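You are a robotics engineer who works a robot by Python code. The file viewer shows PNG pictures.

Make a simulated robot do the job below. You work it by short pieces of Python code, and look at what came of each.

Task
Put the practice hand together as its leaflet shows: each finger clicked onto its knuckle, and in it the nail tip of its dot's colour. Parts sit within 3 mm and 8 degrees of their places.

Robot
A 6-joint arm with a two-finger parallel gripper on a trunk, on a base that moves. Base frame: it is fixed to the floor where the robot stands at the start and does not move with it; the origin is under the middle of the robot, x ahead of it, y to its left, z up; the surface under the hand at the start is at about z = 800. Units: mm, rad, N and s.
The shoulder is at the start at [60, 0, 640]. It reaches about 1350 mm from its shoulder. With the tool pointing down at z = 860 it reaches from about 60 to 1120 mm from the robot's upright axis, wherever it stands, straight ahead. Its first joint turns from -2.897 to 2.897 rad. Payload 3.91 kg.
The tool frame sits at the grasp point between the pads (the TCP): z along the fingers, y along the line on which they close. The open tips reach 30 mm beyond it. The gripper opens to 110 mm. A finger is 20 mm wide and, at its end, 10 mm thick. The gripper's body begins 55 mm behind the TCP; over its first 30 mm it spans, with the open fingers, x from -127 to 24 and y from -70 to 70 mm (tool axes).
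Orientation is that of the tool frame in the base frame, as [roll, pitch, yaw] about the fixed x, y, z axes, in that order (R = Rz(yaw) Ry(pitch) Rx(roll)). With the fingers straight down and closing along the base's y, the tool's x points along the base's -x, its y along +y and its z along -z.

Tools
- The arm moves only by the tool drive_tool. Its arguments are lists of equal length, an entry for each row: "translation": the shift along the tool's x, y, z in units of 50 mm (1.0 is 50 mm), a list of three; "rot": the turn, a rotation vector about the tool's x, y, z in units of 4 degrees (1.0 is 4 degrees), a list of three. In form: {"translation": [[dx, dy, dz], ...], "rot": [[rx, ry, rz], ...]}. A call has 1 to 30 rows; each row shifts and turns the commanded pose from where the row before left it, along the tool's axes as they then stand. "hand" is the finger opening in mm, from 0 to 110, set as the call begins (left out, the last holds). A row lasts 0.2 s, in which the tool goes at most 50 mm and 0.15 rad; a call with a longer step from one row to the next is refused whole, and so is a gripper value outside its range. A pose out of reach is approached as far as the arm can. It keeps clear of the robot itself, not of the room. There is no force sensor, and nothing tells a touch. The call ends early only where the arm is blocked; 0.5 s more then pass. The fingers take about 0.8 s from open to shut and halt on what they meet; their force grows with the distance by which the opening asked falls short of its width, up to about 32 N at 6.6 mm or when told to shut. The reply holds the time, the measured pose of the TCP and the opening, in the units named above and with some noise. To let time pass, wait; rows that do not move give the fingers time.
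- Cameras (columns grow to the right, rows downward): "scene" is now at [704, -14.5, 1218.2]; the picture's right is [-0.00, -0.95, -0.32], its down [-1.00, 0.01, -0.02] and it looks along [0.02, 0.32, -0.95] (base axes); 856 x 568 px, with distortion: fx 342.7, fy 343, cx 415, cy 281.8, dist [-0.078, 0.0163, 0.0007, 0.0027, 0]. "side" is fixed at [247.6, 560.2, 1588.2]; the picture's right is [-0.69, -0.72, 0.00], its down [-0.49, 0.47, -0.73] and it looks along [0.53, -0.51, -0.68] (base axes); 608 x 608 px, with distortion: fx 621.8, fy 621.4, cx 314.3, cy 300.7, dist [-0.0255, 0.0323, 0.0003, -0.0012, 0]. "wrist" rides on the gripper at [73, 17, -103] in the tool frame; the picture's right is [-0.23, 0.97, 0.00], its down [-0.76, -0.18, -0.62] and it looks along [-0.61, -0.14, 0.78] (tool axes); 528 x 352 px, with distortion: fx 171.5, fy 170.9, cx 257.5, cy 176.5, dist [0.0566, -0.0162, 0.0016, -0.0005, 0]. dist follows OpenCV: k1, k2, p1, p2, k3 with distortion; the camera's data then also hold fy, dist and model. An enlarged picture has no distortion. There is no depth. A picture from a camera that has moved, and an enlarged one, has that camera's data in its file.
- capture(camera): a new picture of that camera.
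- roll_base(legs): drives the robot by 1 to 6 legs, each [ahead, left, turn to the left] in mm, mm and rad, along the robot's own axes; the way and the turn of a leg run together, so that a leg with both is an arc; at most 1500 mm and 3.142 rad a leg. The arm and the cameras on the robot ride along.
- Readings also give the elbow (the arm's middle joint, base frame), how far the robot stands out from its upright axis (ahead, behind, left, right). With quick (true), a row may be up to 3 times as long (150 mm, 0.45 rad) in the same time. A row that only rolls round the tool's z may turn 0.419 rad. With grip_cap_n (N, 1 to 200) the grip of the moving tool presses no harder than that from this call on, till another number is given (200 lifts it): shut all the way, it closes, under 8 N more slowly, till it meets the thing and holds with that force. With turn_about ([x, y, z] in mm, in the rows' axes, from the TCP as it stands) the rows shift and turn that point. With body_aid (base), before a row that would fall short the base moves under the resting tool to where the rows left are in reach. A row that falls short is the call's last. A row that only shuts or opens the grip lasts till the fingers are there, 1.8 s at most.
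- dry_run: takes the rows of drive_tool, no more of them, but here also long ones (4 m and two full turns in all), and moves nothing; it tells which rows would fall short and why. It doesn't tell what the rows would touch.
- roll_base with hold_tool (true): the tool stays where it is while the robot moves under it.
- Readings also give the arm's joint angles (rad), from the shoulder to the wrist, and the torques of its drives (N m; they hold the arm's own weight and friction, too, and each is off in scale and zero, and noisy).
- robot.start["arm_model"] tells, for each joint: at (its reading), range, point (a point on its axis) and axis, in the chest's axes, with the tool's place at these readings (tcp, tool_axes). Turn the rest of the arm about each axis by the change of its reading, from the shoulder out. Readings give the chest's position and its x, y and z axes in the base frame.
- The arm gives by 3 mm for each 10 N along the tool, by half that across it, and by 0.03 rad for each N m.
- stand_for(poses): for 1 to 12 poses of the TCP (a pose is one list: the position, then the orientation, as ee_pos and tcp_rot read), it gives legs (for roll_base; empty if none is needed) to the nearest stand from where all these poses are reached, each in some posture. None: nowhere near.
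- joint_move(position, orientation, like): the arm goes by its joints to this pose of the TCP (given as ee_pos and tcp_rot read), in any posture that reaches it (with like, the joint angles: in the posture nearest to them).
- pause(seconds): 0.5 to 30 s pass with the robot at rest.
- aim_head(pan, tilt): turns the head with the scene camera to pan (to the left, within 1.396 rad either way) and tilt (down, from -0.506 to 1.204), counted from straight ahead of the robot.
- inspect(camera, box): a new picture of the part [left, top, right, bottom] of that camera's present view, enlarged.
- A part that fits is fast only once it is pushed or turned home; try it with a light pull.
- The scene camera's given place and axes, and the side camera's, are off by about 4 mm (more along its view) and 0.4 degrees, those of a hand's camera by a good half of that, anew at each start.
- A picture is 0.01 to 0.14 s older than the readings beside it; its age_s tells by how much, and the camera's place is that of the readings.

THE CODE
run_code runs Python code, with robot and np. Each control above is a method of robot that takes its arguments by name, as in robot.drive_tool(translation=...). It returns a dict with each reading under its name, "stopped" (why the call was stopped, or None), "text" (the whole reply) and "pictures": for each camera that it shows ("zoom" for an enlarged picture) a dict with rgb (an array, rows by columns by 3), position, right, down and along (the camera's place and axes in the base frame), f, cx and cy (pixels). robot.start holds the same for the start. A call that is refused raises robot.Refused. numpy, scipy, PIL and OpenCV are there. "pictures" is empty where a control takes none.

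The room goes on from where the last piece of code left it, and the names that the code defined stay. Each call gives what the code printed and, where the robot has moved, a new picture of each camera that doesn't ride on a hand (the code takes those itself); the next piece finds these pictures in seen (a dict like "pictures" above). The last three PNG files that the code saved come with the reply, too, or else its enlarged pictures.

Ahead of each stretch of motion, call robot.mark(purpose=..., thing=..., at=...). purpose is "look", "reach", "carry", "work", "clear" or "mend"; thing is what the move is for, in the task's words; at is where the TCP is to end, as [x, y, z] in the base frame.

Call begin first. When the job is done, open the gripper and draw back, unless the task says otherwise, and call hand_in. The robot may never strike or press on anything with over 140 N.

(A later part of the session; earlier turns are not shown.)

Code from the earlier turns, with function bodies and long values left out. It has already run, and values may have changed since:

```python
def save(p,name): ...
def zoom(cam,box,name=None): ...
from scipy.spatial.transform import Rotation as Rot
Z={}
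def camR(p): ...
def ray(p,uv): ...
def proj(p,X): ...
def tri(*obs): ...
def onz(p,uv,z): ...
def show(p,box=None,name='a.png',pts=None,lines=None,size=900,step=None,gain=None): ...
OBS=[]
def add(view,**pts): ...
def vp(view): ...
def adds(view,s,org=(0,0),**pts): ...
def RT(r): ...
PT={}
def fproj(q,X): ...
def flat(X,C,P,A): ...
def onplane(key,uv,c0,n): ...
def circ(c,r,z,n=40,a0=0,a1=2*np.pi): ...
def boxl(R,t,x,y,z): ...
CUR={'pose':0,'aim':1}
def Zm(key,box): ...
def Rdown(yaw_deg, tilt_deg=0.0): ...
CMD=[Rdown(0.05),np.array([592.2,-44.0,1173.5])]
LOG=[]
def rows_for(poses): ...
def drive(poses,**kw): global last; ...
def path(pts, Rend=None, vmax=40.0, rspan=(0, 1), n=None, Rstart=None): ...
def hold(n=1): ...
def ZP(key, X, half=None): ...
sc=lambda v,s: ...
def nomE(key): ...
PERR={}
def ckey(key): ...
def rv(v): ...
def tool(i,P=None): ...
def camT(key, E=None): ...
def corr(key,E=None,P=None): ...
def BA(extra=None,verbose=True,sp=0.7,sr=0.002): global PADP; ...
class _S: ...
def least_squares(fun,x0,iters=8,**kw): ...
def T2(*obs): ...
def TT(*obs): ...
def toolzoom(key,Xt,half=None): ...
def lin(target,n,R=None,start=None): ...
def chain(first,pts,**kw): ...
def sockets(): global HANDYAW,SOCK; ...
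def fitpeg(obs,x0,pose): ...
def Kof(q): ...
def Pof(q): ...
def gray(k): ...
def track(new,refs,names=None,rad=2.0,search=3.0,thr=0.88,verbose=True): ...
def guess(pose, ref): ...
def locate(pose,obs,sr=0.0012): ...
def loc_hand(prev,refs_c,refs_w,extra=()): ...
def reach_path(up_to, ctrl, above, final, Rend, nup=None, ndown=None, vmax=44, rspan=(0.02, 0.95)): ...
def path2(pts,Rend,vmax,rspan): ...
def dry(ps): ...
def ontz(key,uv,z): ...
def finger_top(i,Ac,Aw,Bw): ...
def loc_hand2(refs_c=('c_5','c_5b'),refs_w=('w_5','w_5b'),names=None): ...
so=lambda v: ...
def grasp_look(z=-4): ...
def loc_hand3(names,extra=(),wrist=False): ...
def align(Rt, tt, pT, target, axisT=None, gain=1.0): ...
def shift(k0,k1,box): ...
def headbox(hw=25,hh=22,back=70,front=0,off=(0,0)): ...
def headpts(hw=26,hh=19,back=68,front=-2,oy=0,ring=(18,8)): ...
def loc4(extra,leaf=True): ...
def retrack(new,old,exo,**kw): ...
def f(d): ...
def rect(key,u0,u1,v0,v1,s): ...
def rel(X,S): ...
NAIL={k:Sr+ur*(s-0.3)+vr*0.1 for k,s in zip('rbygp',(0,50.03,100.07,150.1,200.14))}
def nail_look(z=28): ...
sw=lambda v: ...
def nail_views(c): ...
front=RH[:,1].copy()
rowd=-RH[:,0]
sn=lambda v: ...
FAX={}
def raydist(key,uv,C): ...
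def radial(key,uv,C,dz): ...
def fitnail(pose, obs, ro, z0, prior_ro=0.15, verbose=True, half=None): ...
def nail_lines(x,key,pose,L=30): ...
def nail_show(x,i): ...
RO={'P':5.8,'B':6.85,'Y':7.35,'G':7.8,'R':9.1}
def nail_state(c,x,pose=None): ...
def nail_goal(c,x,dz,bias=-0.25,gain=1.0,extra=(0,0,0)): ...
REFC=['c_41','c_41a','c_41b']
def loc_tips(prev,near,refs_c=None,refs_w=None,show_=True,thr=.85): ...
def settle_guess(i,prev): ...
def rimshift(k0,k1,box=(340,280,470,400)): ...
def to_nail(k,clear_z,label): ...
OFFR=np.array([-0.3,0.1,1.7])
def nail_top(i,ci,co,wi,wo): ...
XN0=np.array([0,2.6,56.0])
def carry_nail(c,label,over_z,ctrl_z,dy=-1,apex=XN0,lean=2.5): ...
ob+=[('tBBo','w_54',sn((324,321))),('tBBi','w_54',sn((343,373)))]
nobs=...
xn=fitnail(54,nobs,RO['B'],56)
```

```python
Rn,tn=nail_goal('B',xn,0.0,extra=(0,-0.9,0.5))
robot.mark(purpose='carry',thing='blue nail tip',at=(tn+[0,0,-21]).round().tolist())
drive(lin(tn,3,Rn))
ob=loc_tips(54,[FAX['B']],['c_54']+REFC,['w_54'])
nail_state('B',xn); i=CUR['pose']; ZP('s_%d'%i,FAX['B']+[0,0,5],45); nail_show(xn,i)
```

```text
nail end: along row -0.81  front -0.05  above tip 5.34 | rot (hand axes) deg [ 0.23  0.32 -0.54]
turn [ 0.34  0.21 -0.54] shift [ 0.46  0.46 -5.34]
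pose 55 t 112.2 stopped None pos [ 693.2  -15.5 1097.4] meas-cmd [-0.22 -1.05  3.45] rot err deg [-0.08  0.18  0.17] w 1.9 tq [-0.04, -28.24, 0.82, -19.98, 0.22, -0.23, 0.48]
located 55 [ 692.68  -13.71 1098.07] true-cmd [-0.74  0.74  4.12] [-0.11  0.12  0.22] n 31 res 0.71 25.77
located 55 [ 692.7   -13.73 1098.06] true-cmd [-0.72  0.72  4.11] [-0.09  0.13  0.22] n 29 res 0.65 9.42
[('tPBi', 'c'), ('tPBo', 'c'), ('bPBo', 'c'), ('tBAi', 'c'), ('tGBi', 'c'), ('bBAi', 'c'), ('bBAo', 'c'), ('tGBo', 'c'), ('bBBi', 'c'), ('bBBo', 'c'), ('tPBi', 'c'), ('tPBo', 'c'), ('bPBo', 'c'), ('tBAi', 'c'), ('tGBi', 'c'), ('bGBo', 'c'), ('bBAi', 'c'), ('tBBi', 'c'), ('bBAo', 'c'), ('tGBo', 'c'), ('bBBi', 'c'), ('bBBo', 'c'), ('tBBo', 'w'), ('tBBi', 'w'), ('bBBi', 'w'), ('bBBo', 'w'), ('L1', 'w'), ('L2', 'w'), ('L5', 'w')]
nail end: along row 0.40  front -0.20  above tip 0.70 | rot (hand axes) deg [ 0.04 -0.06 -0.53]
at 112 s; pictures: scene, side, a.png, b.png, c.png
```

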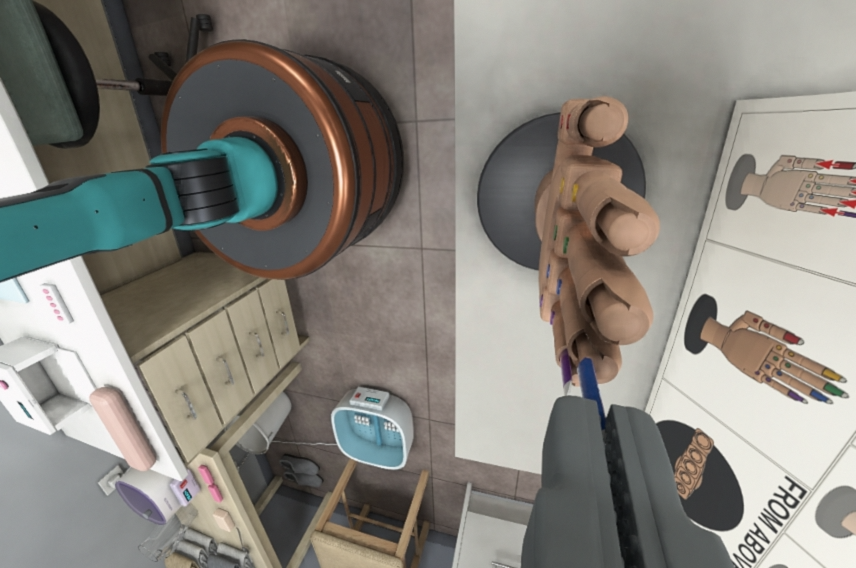

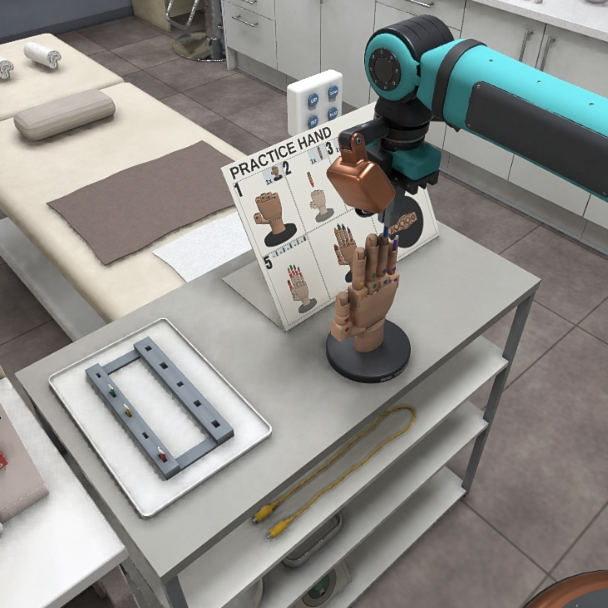

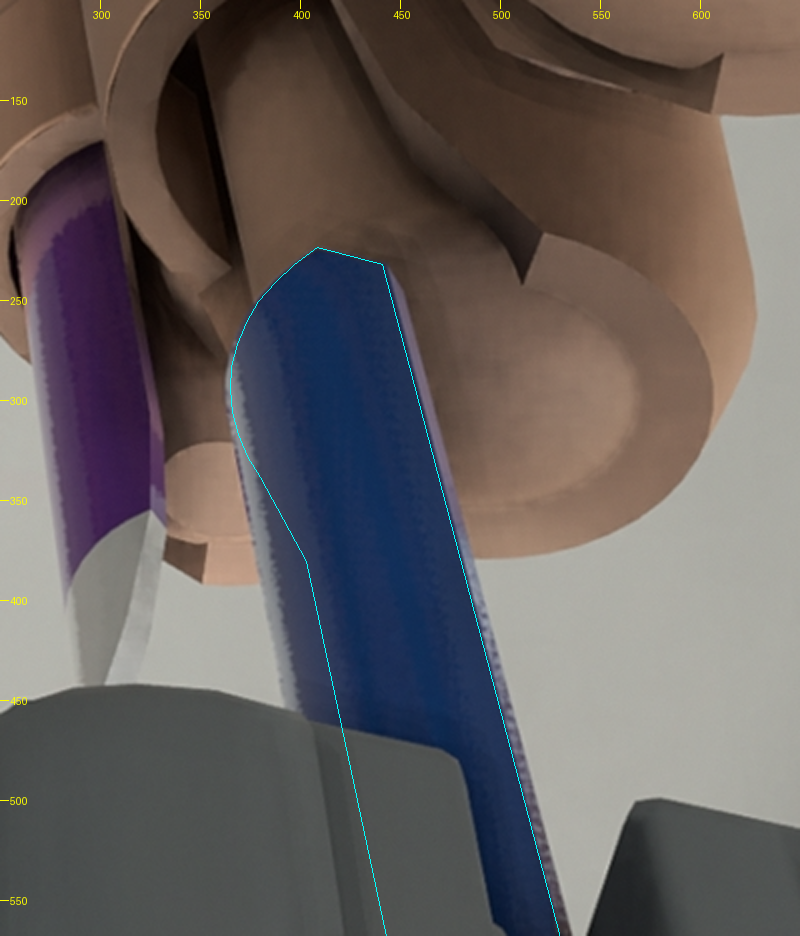

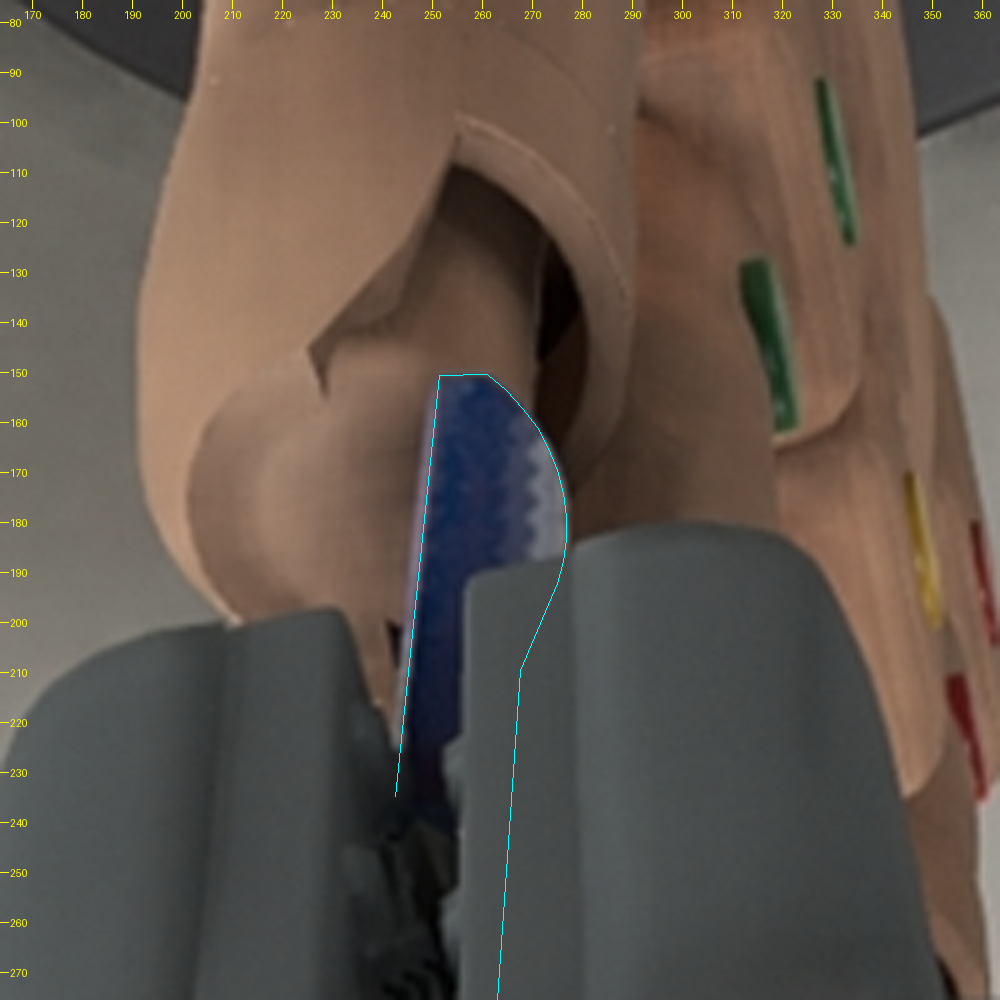

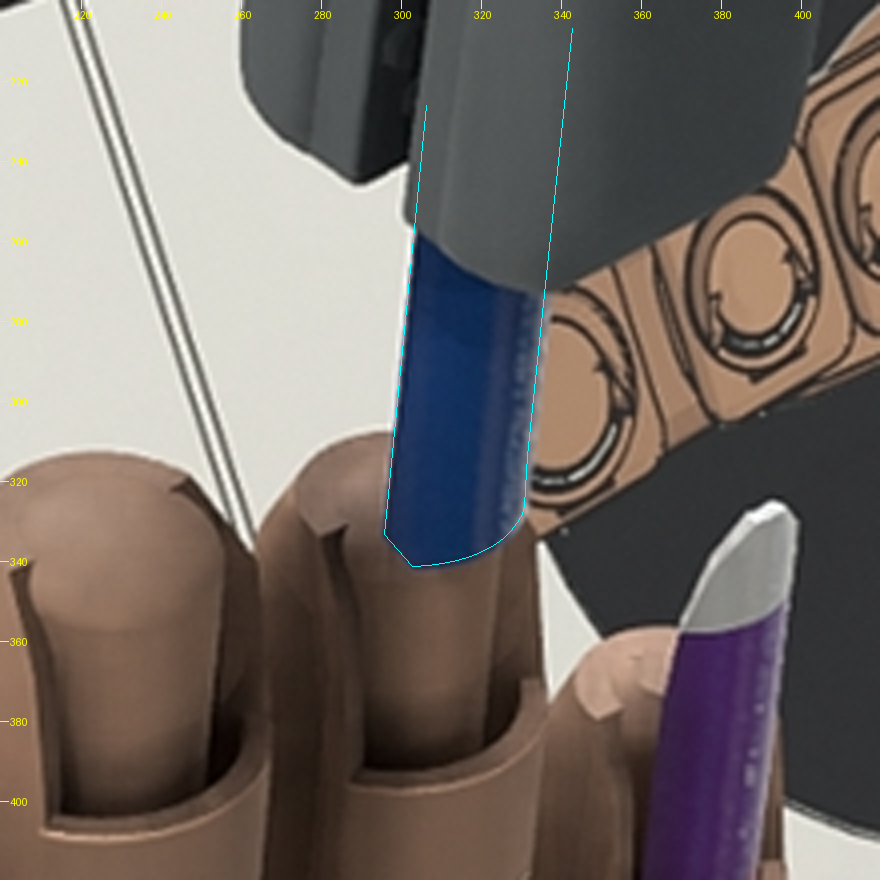

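```python
tn=CMD[1]+[0,0,-12.8]-0.35*rowd
robot.mark(purpose='work',thing='blue nail tip',at=(tn+[0,0,-8]).round().tolist())
drive(lin(tn,4))
ob=loc_tips(55,[FAX['B']+[0,0,-5]],['c_54']+REFC,['w_54'])
nail_state('B',xn); i=CUR['pose']; ZP('s_%d'%i,FAX['B']+[0,0,5],45); nail_show(xn,i)
```

```text
pose 56 t 113.4 stopped None pos [ 692.1  -15.7 1084.1] meas-cmd [-1.3  -0.9   2.95] rot err deg [-0.08  0.18  0.17] w 1.9 tq [-0.09, -27.66, 0.88, -20.54, 0.2, -0.38, 0.56]
located 56 [ 692.78  -13.8  1084.68] true-cmd [-0.61  1.    3.53] [-0.15  0.15  0.23] n 21 res 1.26 26.29
located 56 [ 692.81  -13.89 1084.55] true-cmd [-0.58  0.91  3.4 ] [-0.08  0.15  0.22] n 20 res 1.2 2.11
[('bPBo', 'c'), ('tBAi', 'c'), ('tGAo', 'c'), ('tGAi', 'c'), ('tGBi', 'c'), ('bBAo', 'c'), ('bBAi', 'c'), ('tGBo', 'c'), ('bPBo', 'c'), ('tBAi', 'c'), ('tGAo', 'c'), ('tGAi', 'c'), ('tGBi', 'c'), ('bBAo', 'c'), ('bBAi', 'c'), ('tGBo', 'c'), ('tBBo', 'w'), ('bBBi', 'w'), ('L2', 'w'), ('L5', 'w')]
nail end: along row 0.26  front -0.30  above tip -12.81 | rot (hand axes) deg [ 0.02 -0.07 -0.54]
at 113 s; pictures: scene, side, a.png, b.png, c.png
```

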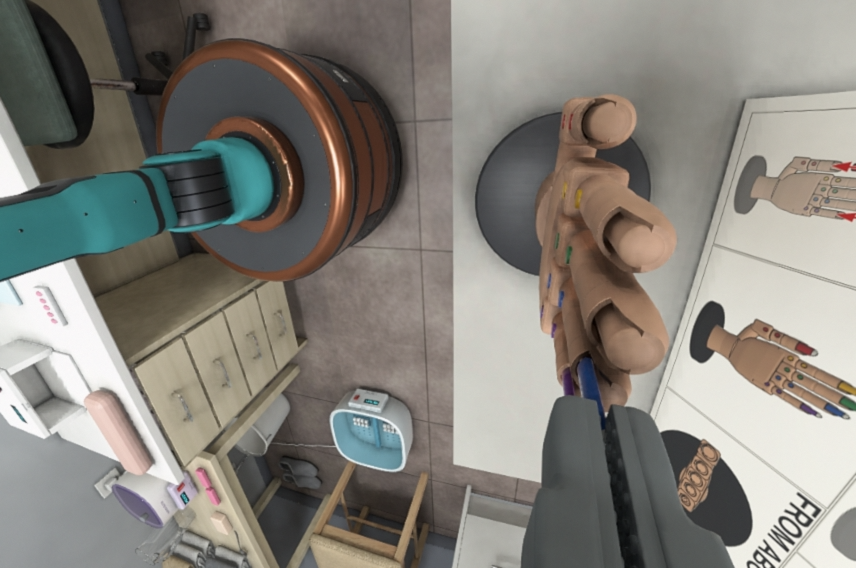

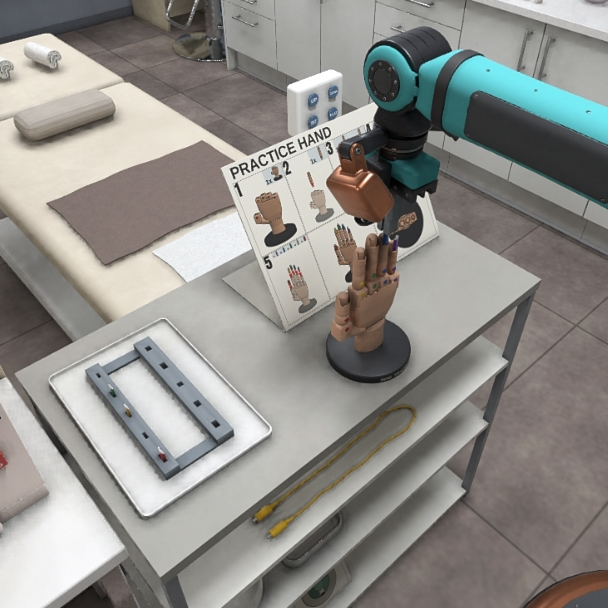

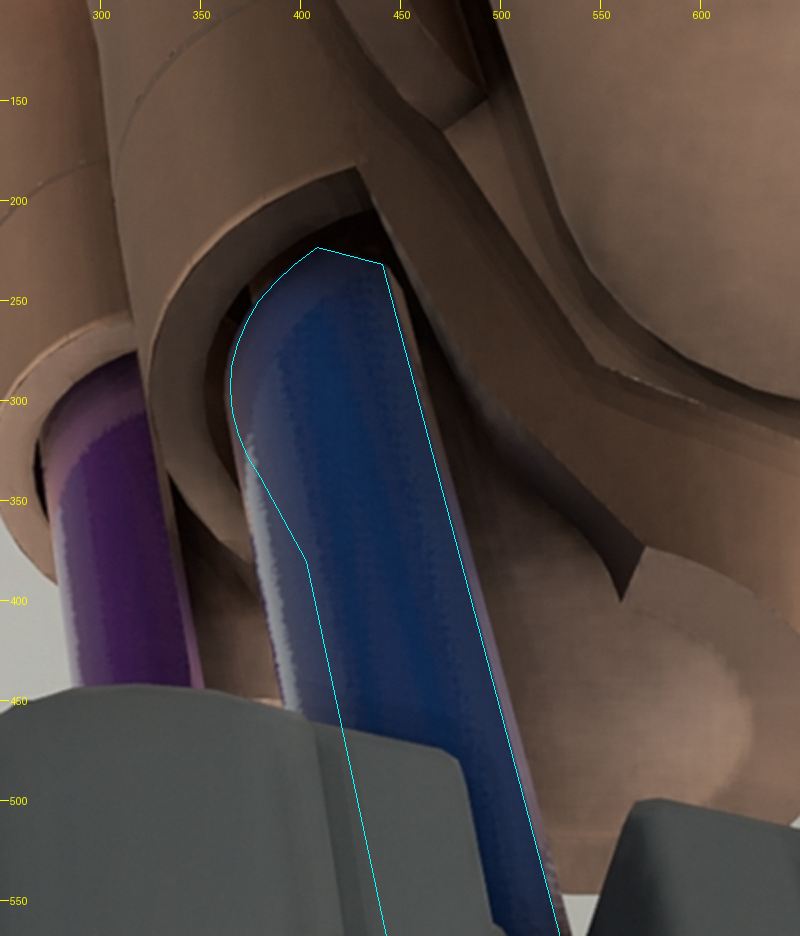

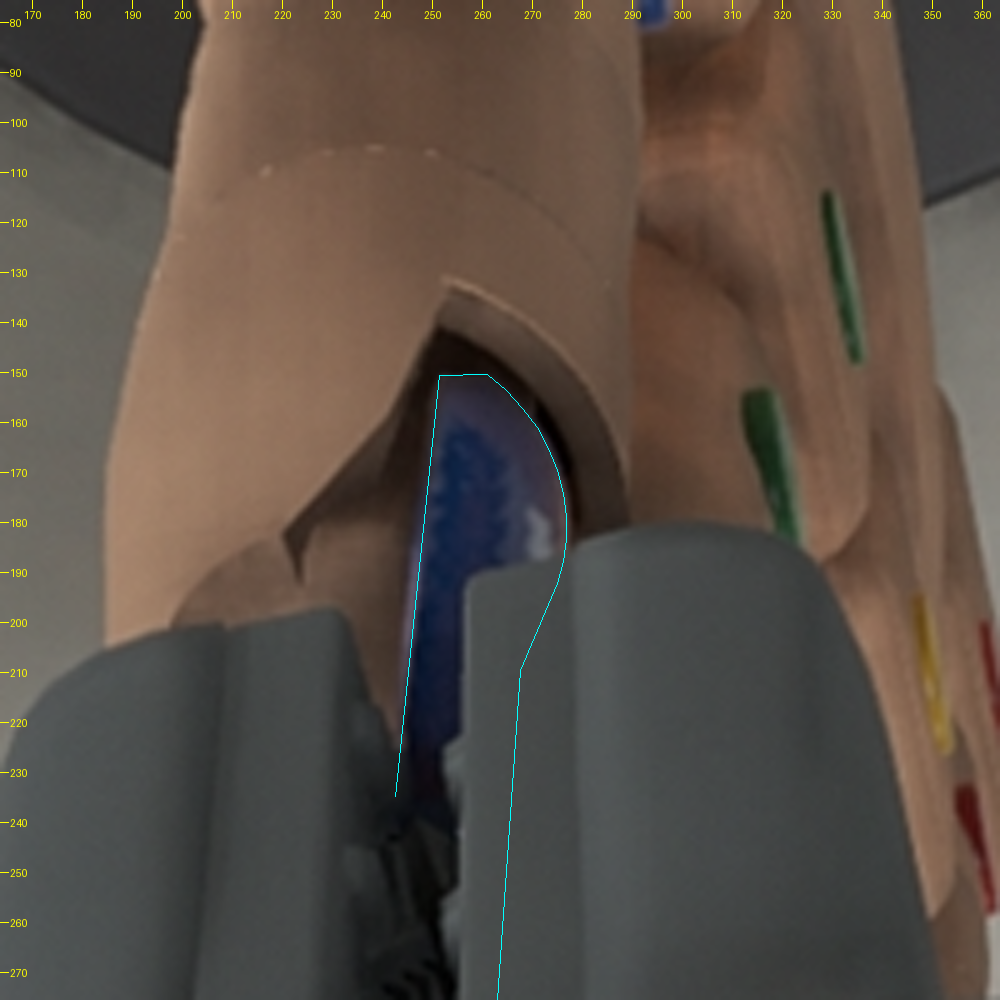

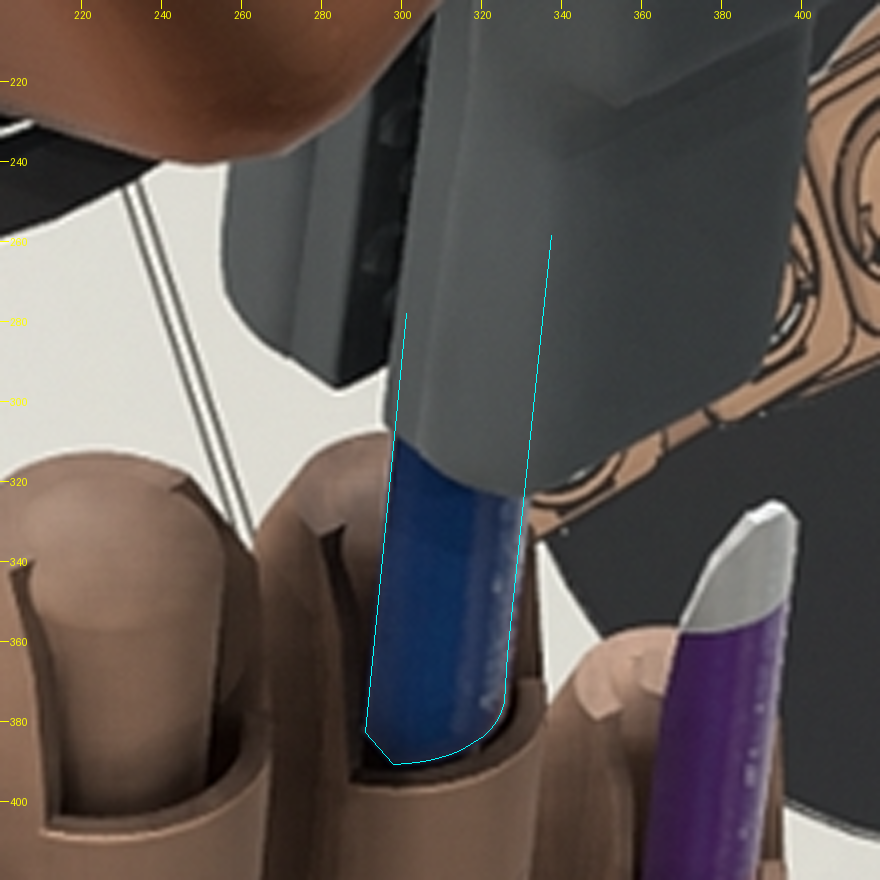

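```python
t0=CMD[1].copy()
ps=[(CMD[0],t0+[0,0,-z]-0.15*rowd*min(1,z/5)) for z in (2.5,5.5,8.3,10.5,12,12.9,12.9)]
robot.mark(purpose='work',thing='blue nail tip',at=(t0+[0,0,-7]).round().tolist())
drive(ps)
ob=loc_tips(56,[FAX['G']+[0,0,-5]],['c_54']+REFC,['w_54'])
nail_state('B',xn); i=CUR['pose']; ZP('s_%d'%i,FAX['B']+[0,0,5],45); nail_show(xn,i)
```

```text
pose 57 t 114.8 stopped None pos [ 693.3  -15.1 1074.3] meas-cmd [-0.08 -0.15  6.05] rot err deg [-0.14  0.12  0.34] w 1.9 tq [0.39, -24.31, 0.6, -18.09, 0.06, -0.3, 0.53]
located 57 [ 692.64  -14.6  1074.23] true-cmd [-0.74  0.35  5.99] [-0.09  0.09  0.32] n 12 res 1.1 11.5
located 57 [ 692.73  -14.79 1073.98] true-cmd [-0.66  0.16  5.74] [-0.06  0.1   0.31] n 11 res 0.91 2.49
[('tGBi', 'c'), ('tGBo', 'c'), ('bBAo', 'c'), ('tGAo', 'c'), ('tGAi', 'c'), ('tGBi', 'c'), ('tGBo', 'c'), ('bGAi', 'c'), ('bBAo', 'c'), ('L2', 'w'), ('L5', 'w')]
nail end: along row -0.62  front -0.34  above tip -23.38 | rot (hand axes) deg [ 0.07 -0.09 -0.63]
at 115 s; pictures: scene, side, a.png, b.png, c.png
```

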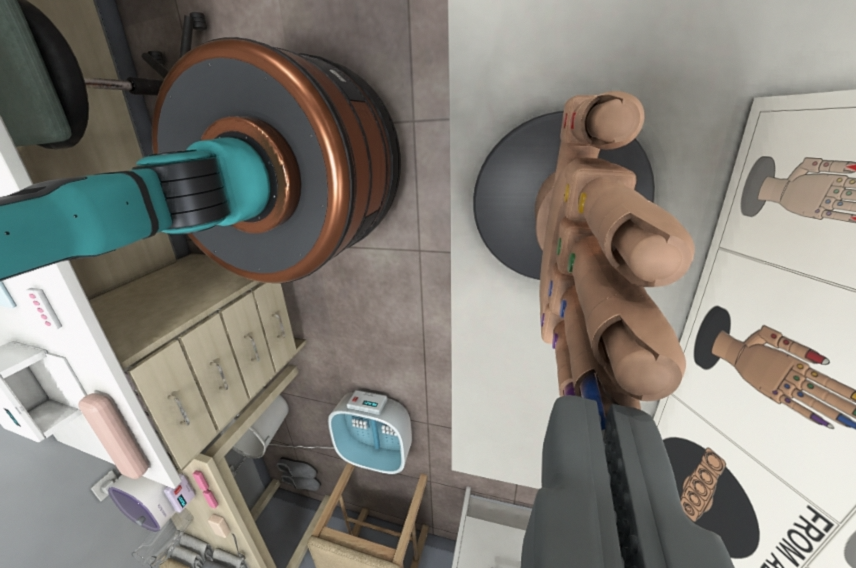

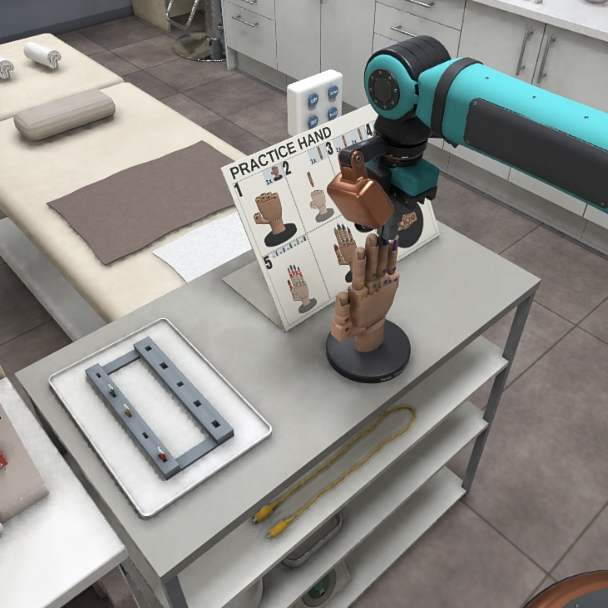

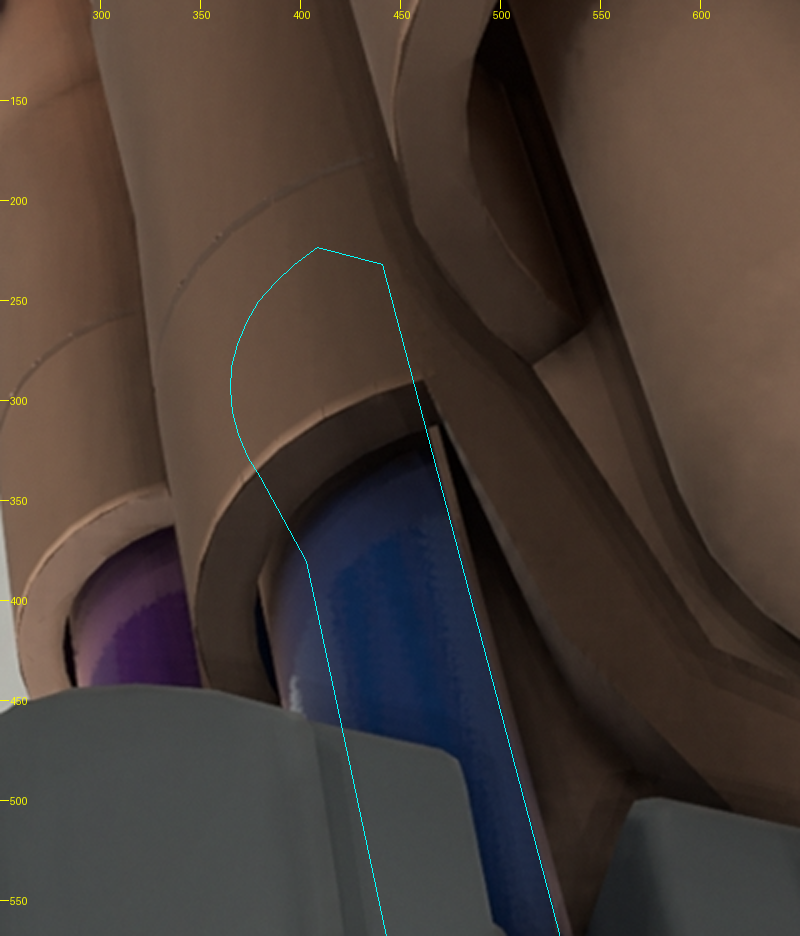

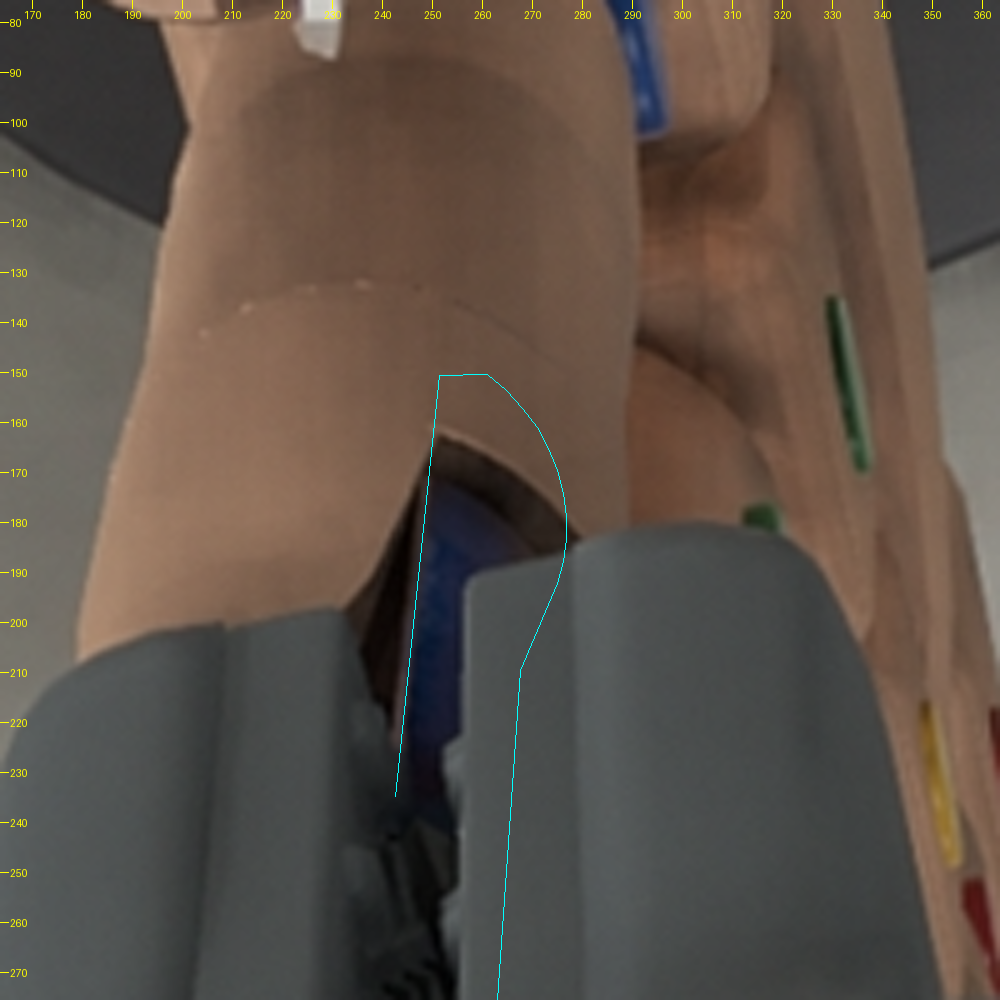

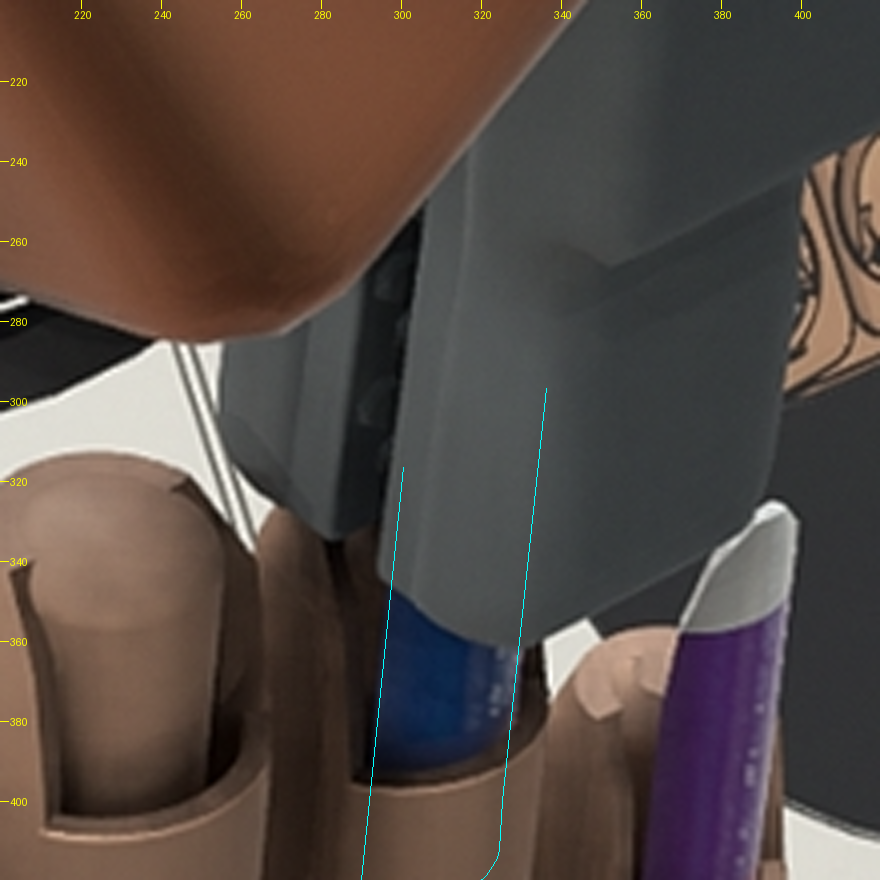

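```python
print(NAIL,OFFR,XN0)
for l in LOG:
    if l[0]>=36: print(l[0],l[2].round(2),(RT(l[3])[1]-l[2]).round(2),l[3]['width'],l[3]['time'])
```

```text
{'r': array([749.47, 374.03, 845.4 ]), 'b': array([799.42, 371.13, 845.4 ]), 'y': array([849.38, 368.24, 845.4 ]), 'g': array([899.32, 365.35, 845.4 ]), 'p': array([949.28, 362.45, 845.4 ])} [-0.3  0.1  1.7] [ 0.   2.6 56. ]
36 [706.63  63.64 954.3 ] [-1.13 -0.34  8.3 ] 21.3 76.6
37 [706.63  63.64 961.3 ] [-1.13 -0.34  1.3 ] 21.3 77.4
38 [706.63  63.64 961.3 ] [-0.23 -0.84  1.6 ] 36.3 78.5
39 [949.68 361.9  862.25] [-0.48 -1.8   0.75] 36.3 83.7
40 [949.71 362.4  862.55] [-0.31 -1.6   2.15] 1.6 84.9
41 [ 693.45  -38.02 1077.69] [-0.25 -1.08  3.01] 1.6 90.5
42 [ 692.51  -37.09 1071.65] [-2.41 -1.11  2.35] 1.6 91.6
43 [ 692.56  -37.04 1058.85] [-1.36 -1.56  3.55] 1.6 92.8
44 [ 692.56  -37.04 1044.35] [-0.56  0.34  6.35] 1.6 94.3
45 [ 692.56  -37.04 1042.15] [-0.46  0.34  8.45] 1.6 94.8
46 [ 692.56  -37.04 1048.75] [-0.66 -1.06  2.85] 1.6 96.2
47 [ 692.56  -37.04 1039.45] [-1.26 -1.46 10.75] 1.6 97.3
48 [ 692.56  -37.04 1048.35] [-0.86 -0.96  2.55] 1.6 98.4
49 [ 692.56  -37.04 1045.75] [-1.26 -0.76  3.15] 1.6 99.1
50 [ 692.56  -37.04 1045.75] [-1.36  0.04  2.75] 19.5 99.7
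51 [799.72 371.03 862.4 ] [-1.22 -0.03  3.1 ] 19.5 104.7
52 [800.1  370.71 861.1 ] [-0.1   0.19  2.7 ] 19.5 105.3
53 [800.1  370.71 861.1 ] [-0.2   0.09  2.9 ] 1.9 105.9
54 [ 692.96  -14.02 1098.78] [-0.46 -1.38  3.22] 1.9 111.2
55 [ 693.42  -14.45 1093.95] [-0.22 -1.05  3.45] 1.9 112.2
56 [ 693.4   -14.8  1081.15] [-1.3  -0.9   2.95] 1.9 113.4
57 [ 693.38  -14.95 1068.25] [-0.08 -0.15  6.05] 1.9 114.8
at 115 s; pictures: none, as the robot has not moved
```

```python
robot.mark(purpose='clear',thing='blue nail tip',at=(CMD[1]+[0,0,8]).round().tolist())
drive([(CMD[0],CMD[1]+[0,0,1.2]),(CMD[0],CMD[1]+[0,0,2.3])],hand=20)
print(last['width'])
if last['width']>15:
    OFFR=np.array([-0.4,0.2,2.1])
    to_nail('g',1108,'green nail tip')
```

```text
pose 58 t 115.7 stopped None pos [ 692.5  -14.8 1073.4] meas-cmd [-0.88  0.15  2.85] rot err deg [-0.15  0.01 -0.35] w 20.1 tq [-0.04, -26.9, 0.54, -20.82, 0.09, -0.12, 0.53]
20.1
[[ 693.  -15. 1079.]
 [ 693.  -15. 1092.]
 [ 693.  -15. 1108.]
 [ 701.    7. 1123.]
 [ 716.   36. 1127.]
 [ 733.   68. 1125.]
 [ 751.  102. 1118.]
 [ 771.  137. 1109.]
 [ 792.  174. 1096.]
 [ 812.  210. 1080.]
 [ 832.  245. 1060.]
 [ 851.  277. 1038.]
 [ 867.  306. 1012.]
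 [ 881.  330.  985.]
 [ 891.  349.  955.]
 [ 897.  360.  925.]
 [ 900.  365.  897.]
 [ 900.  365.  880.]
 [ 900.  365.  869.]
 [ 900.  365.  864.]
 [ 900.  365.  862.]]
21 every row is in reach
pose 59 t 120.9 stopped None pos [898.9 366.8 862.5] meas-cmd [-0.82  1.65  0.5 ] rot err deg [-0.22 -0.16  0.07] w 20.1 tq [1.19, -55.5, 1.19, -20.94, -0.1, -0.34, 0.47]
at 121 s; pictures: scene, side, a.png, b.png
```

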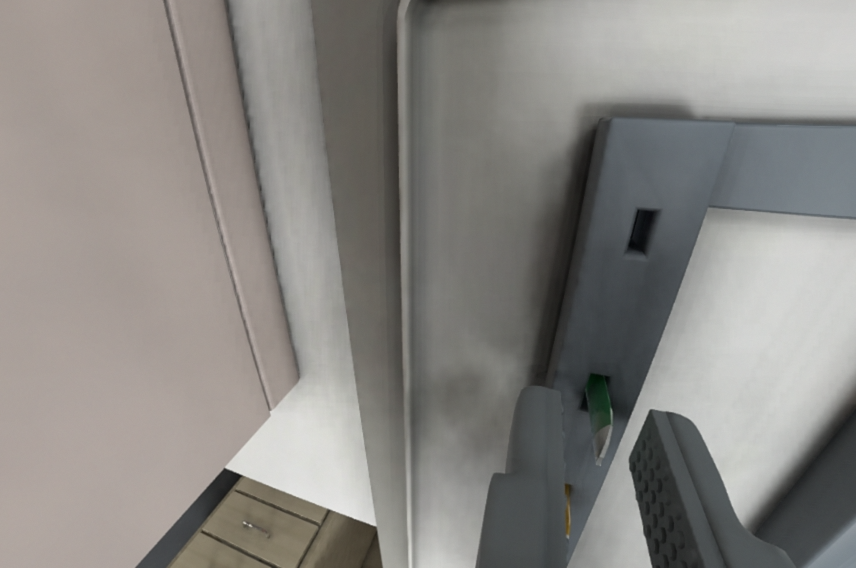

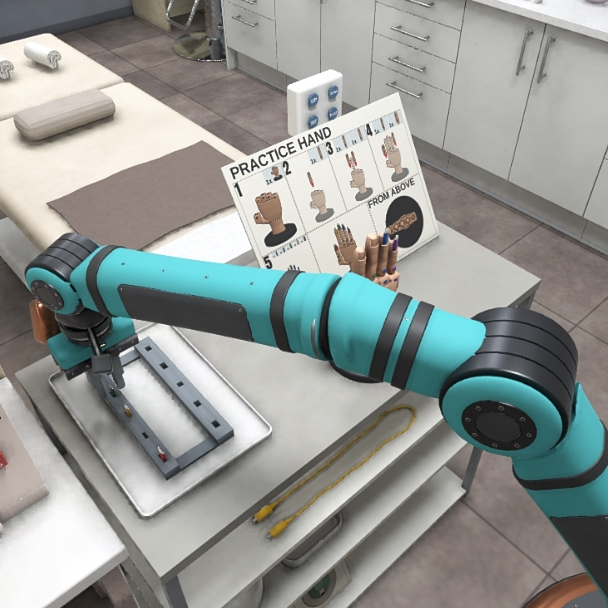

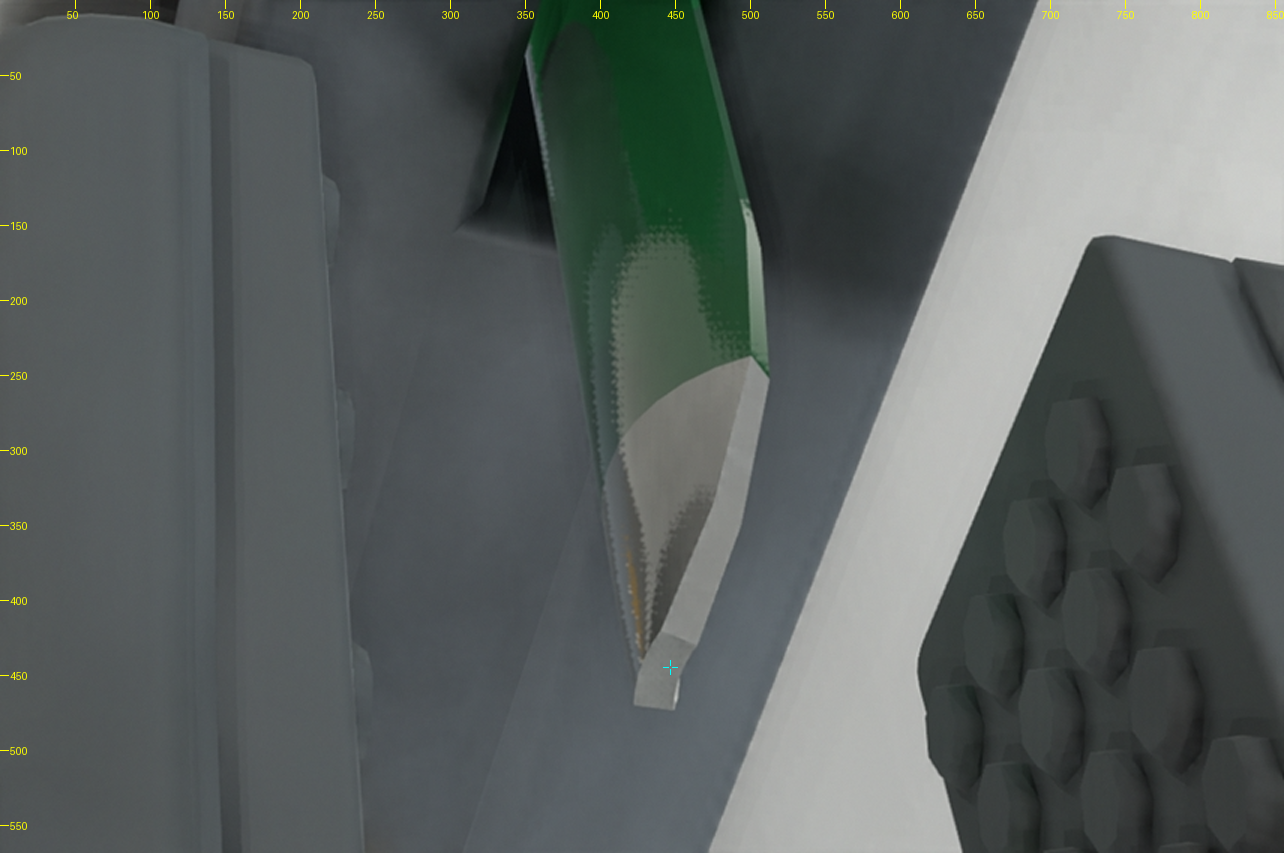

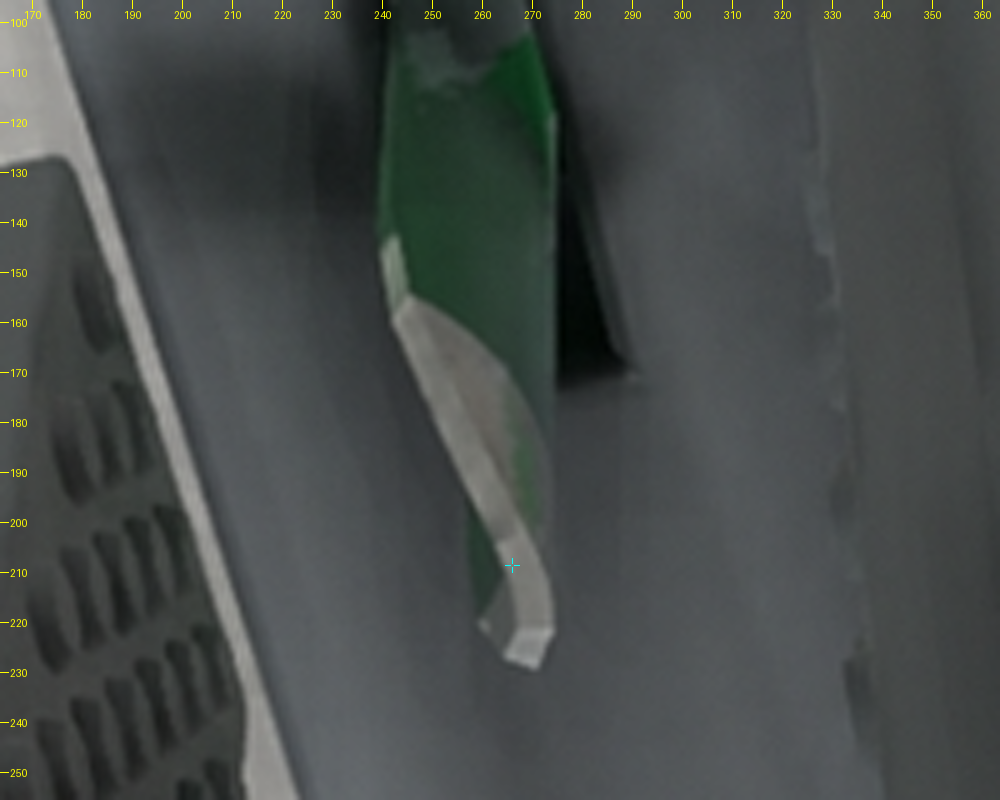

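```python
i=CUR['pose']
nail_top(i,(697,644),(663,632),(515,630),(553,630))
nail_top(i,(674,709),(634,705),(497,542),(527,533))
```

```text
(array([-1.73, -0.3 , 18.21]), [0.06, 0.06]) (array([-1.94,  0.69, 18.13]), [0.0, 0.0])
(array([ 1.1 , -0.23, 18.25]), [0.04, 0.04]) (array([ 1.26,  0.73, 18.15]), [0.03, 0.03])
at 121 s; pictures: none, as the robot has not moved
```

```python
drive(hold(1),hand=0); nail_look()
XNB=xn.copy()
```

```text
pose 60 t 121.5 stopped None pos [899.4 363.3 865.9] meas-cmd [-0.32 -1.85  3.9 ] rot err deg [-0.32 -0.04  0.07] w 2.1 tq [0.57, -55.28, 0.91, -20.52, 0.02, -0.25, 0.52]
at 122 s; pictures: scene, side, a.png, b.png
```

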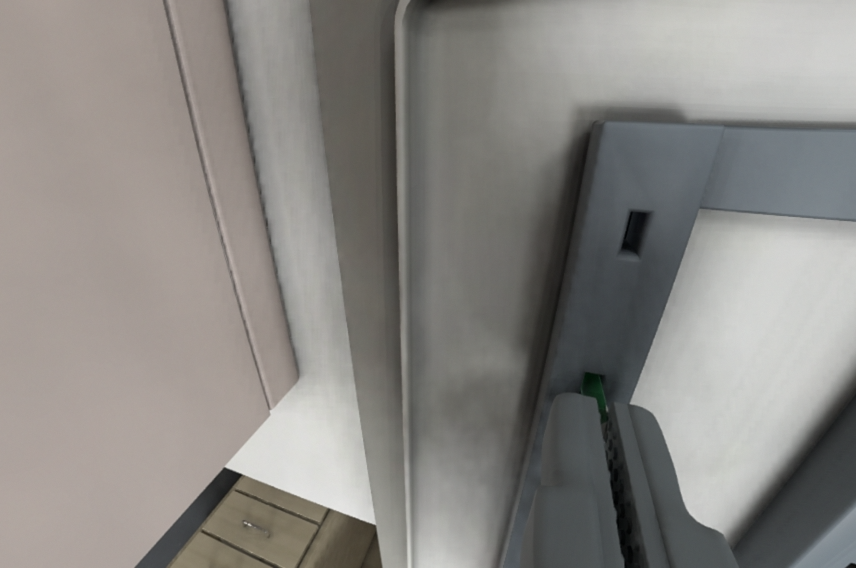

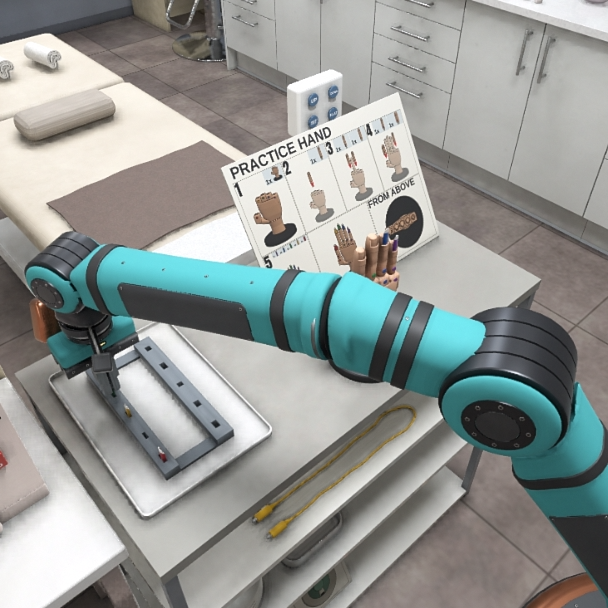

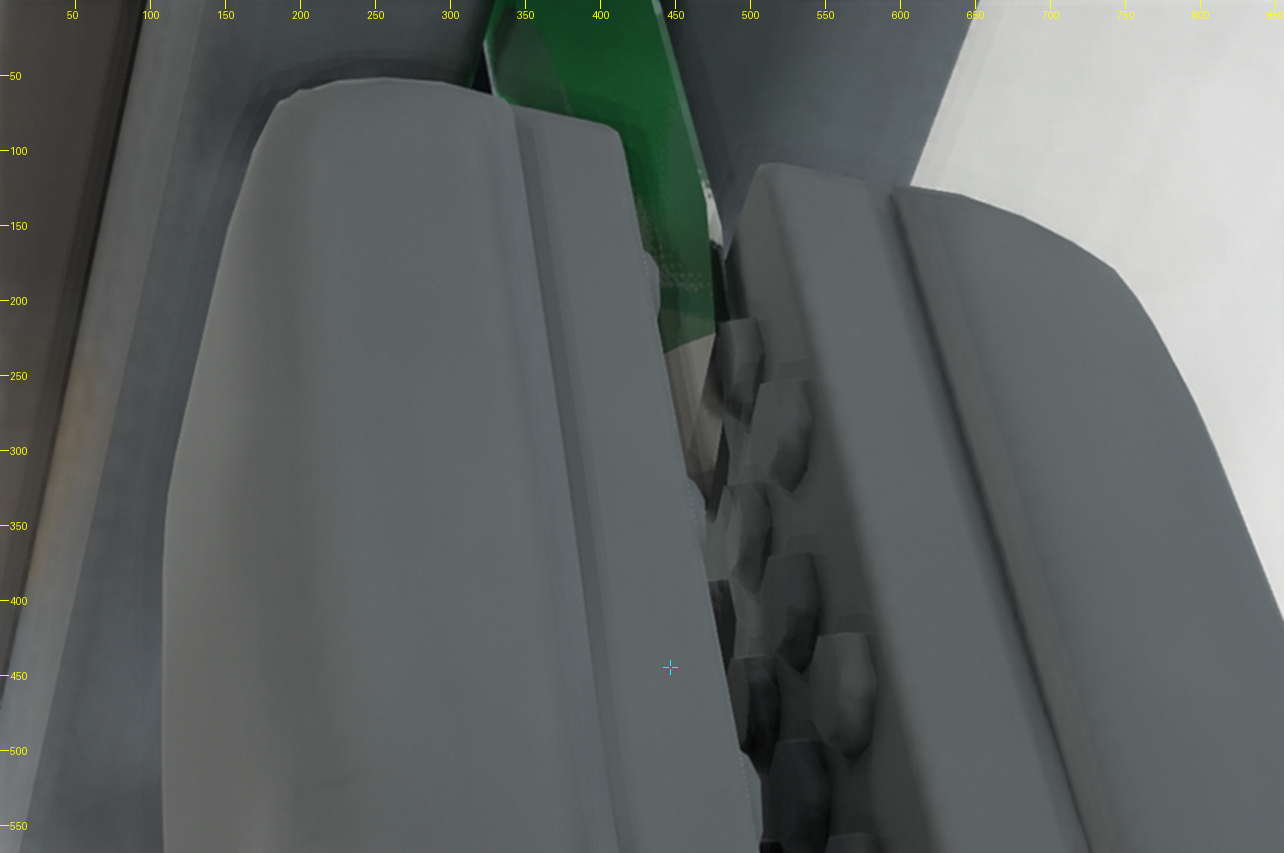

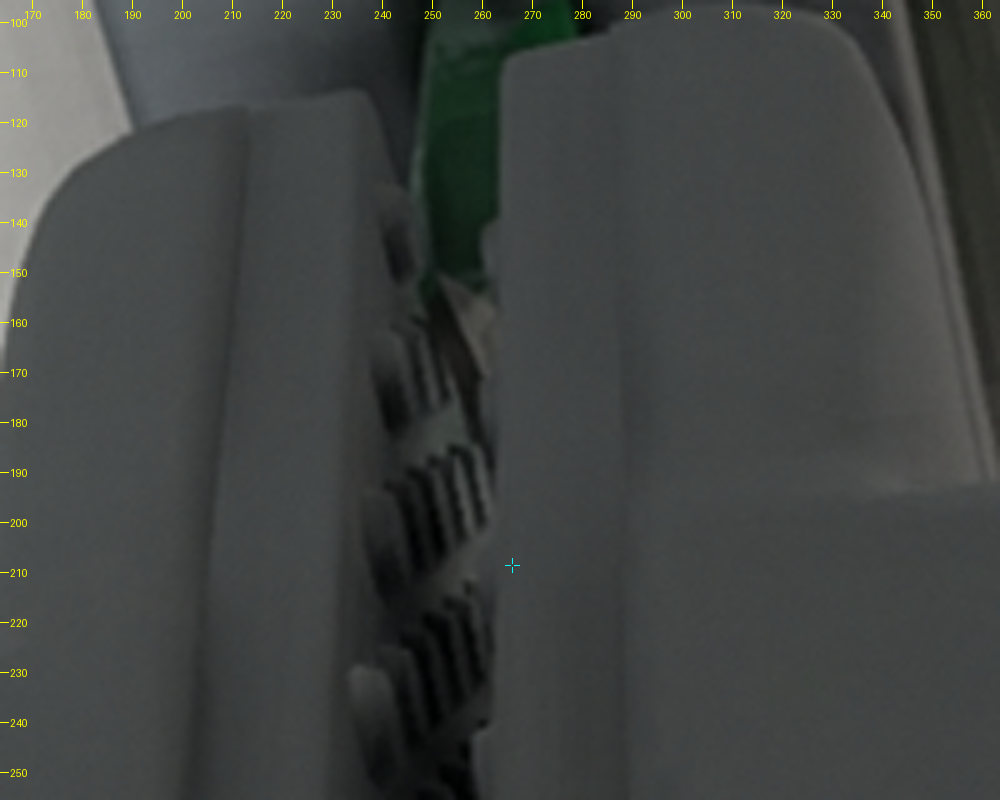

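```python
OFFH=np.array([-0.7,-0.3,3.5])
carry_nail('G','green nail tip',1134,1198,dy=0,apex=np.array([0,2.6,56.8]),lean=2.1)
```

```text
[ 694.19    8.64 1107.65]
[[ 900.  365.  868.]
 [ 900.  365.  877.]
 [ 900.  365.  888.]
 [ 898.  361.  916.]
 [ 892.  352.  947.]
 [ 882.  336.  978.]
 [ 869.  315. 1009.]
 [ 854.  288. 1037.]
 [ 835.  258. 1063.]
 [ 816.  226. 1086.]
 [ 796.  191. 1107.]
 [ 775.  157. 1123.]
 [ 755.  122. 1137.]
 [ 736.   89. 1146.]
 [ 718.   58. 1151.]
 [ 703.   29. 1150.]
 [ 694.    9. 1134.]
 [ 694.    9. 1125.]
 [ 694.    9. 1117.]
 [ 694.    9. 1111.]
 [ 694.    9. 1108.]] [-0.16 -2.09  0.  ]
21 every row is in reach
pose 61 t 127.0 stopped None pos [ 693.1    8.2 1112.8] meas-cmd [-1.09 -0.44  5.15] rot err deg [-0.33  0.2  -0.15] w 2.1 tq [-0.09, -27.38, 0.81, -20.08, 0.06, -0.14, 0.61]
at 127 s; pictures: scene, side, a.png, b.png, c.png
```

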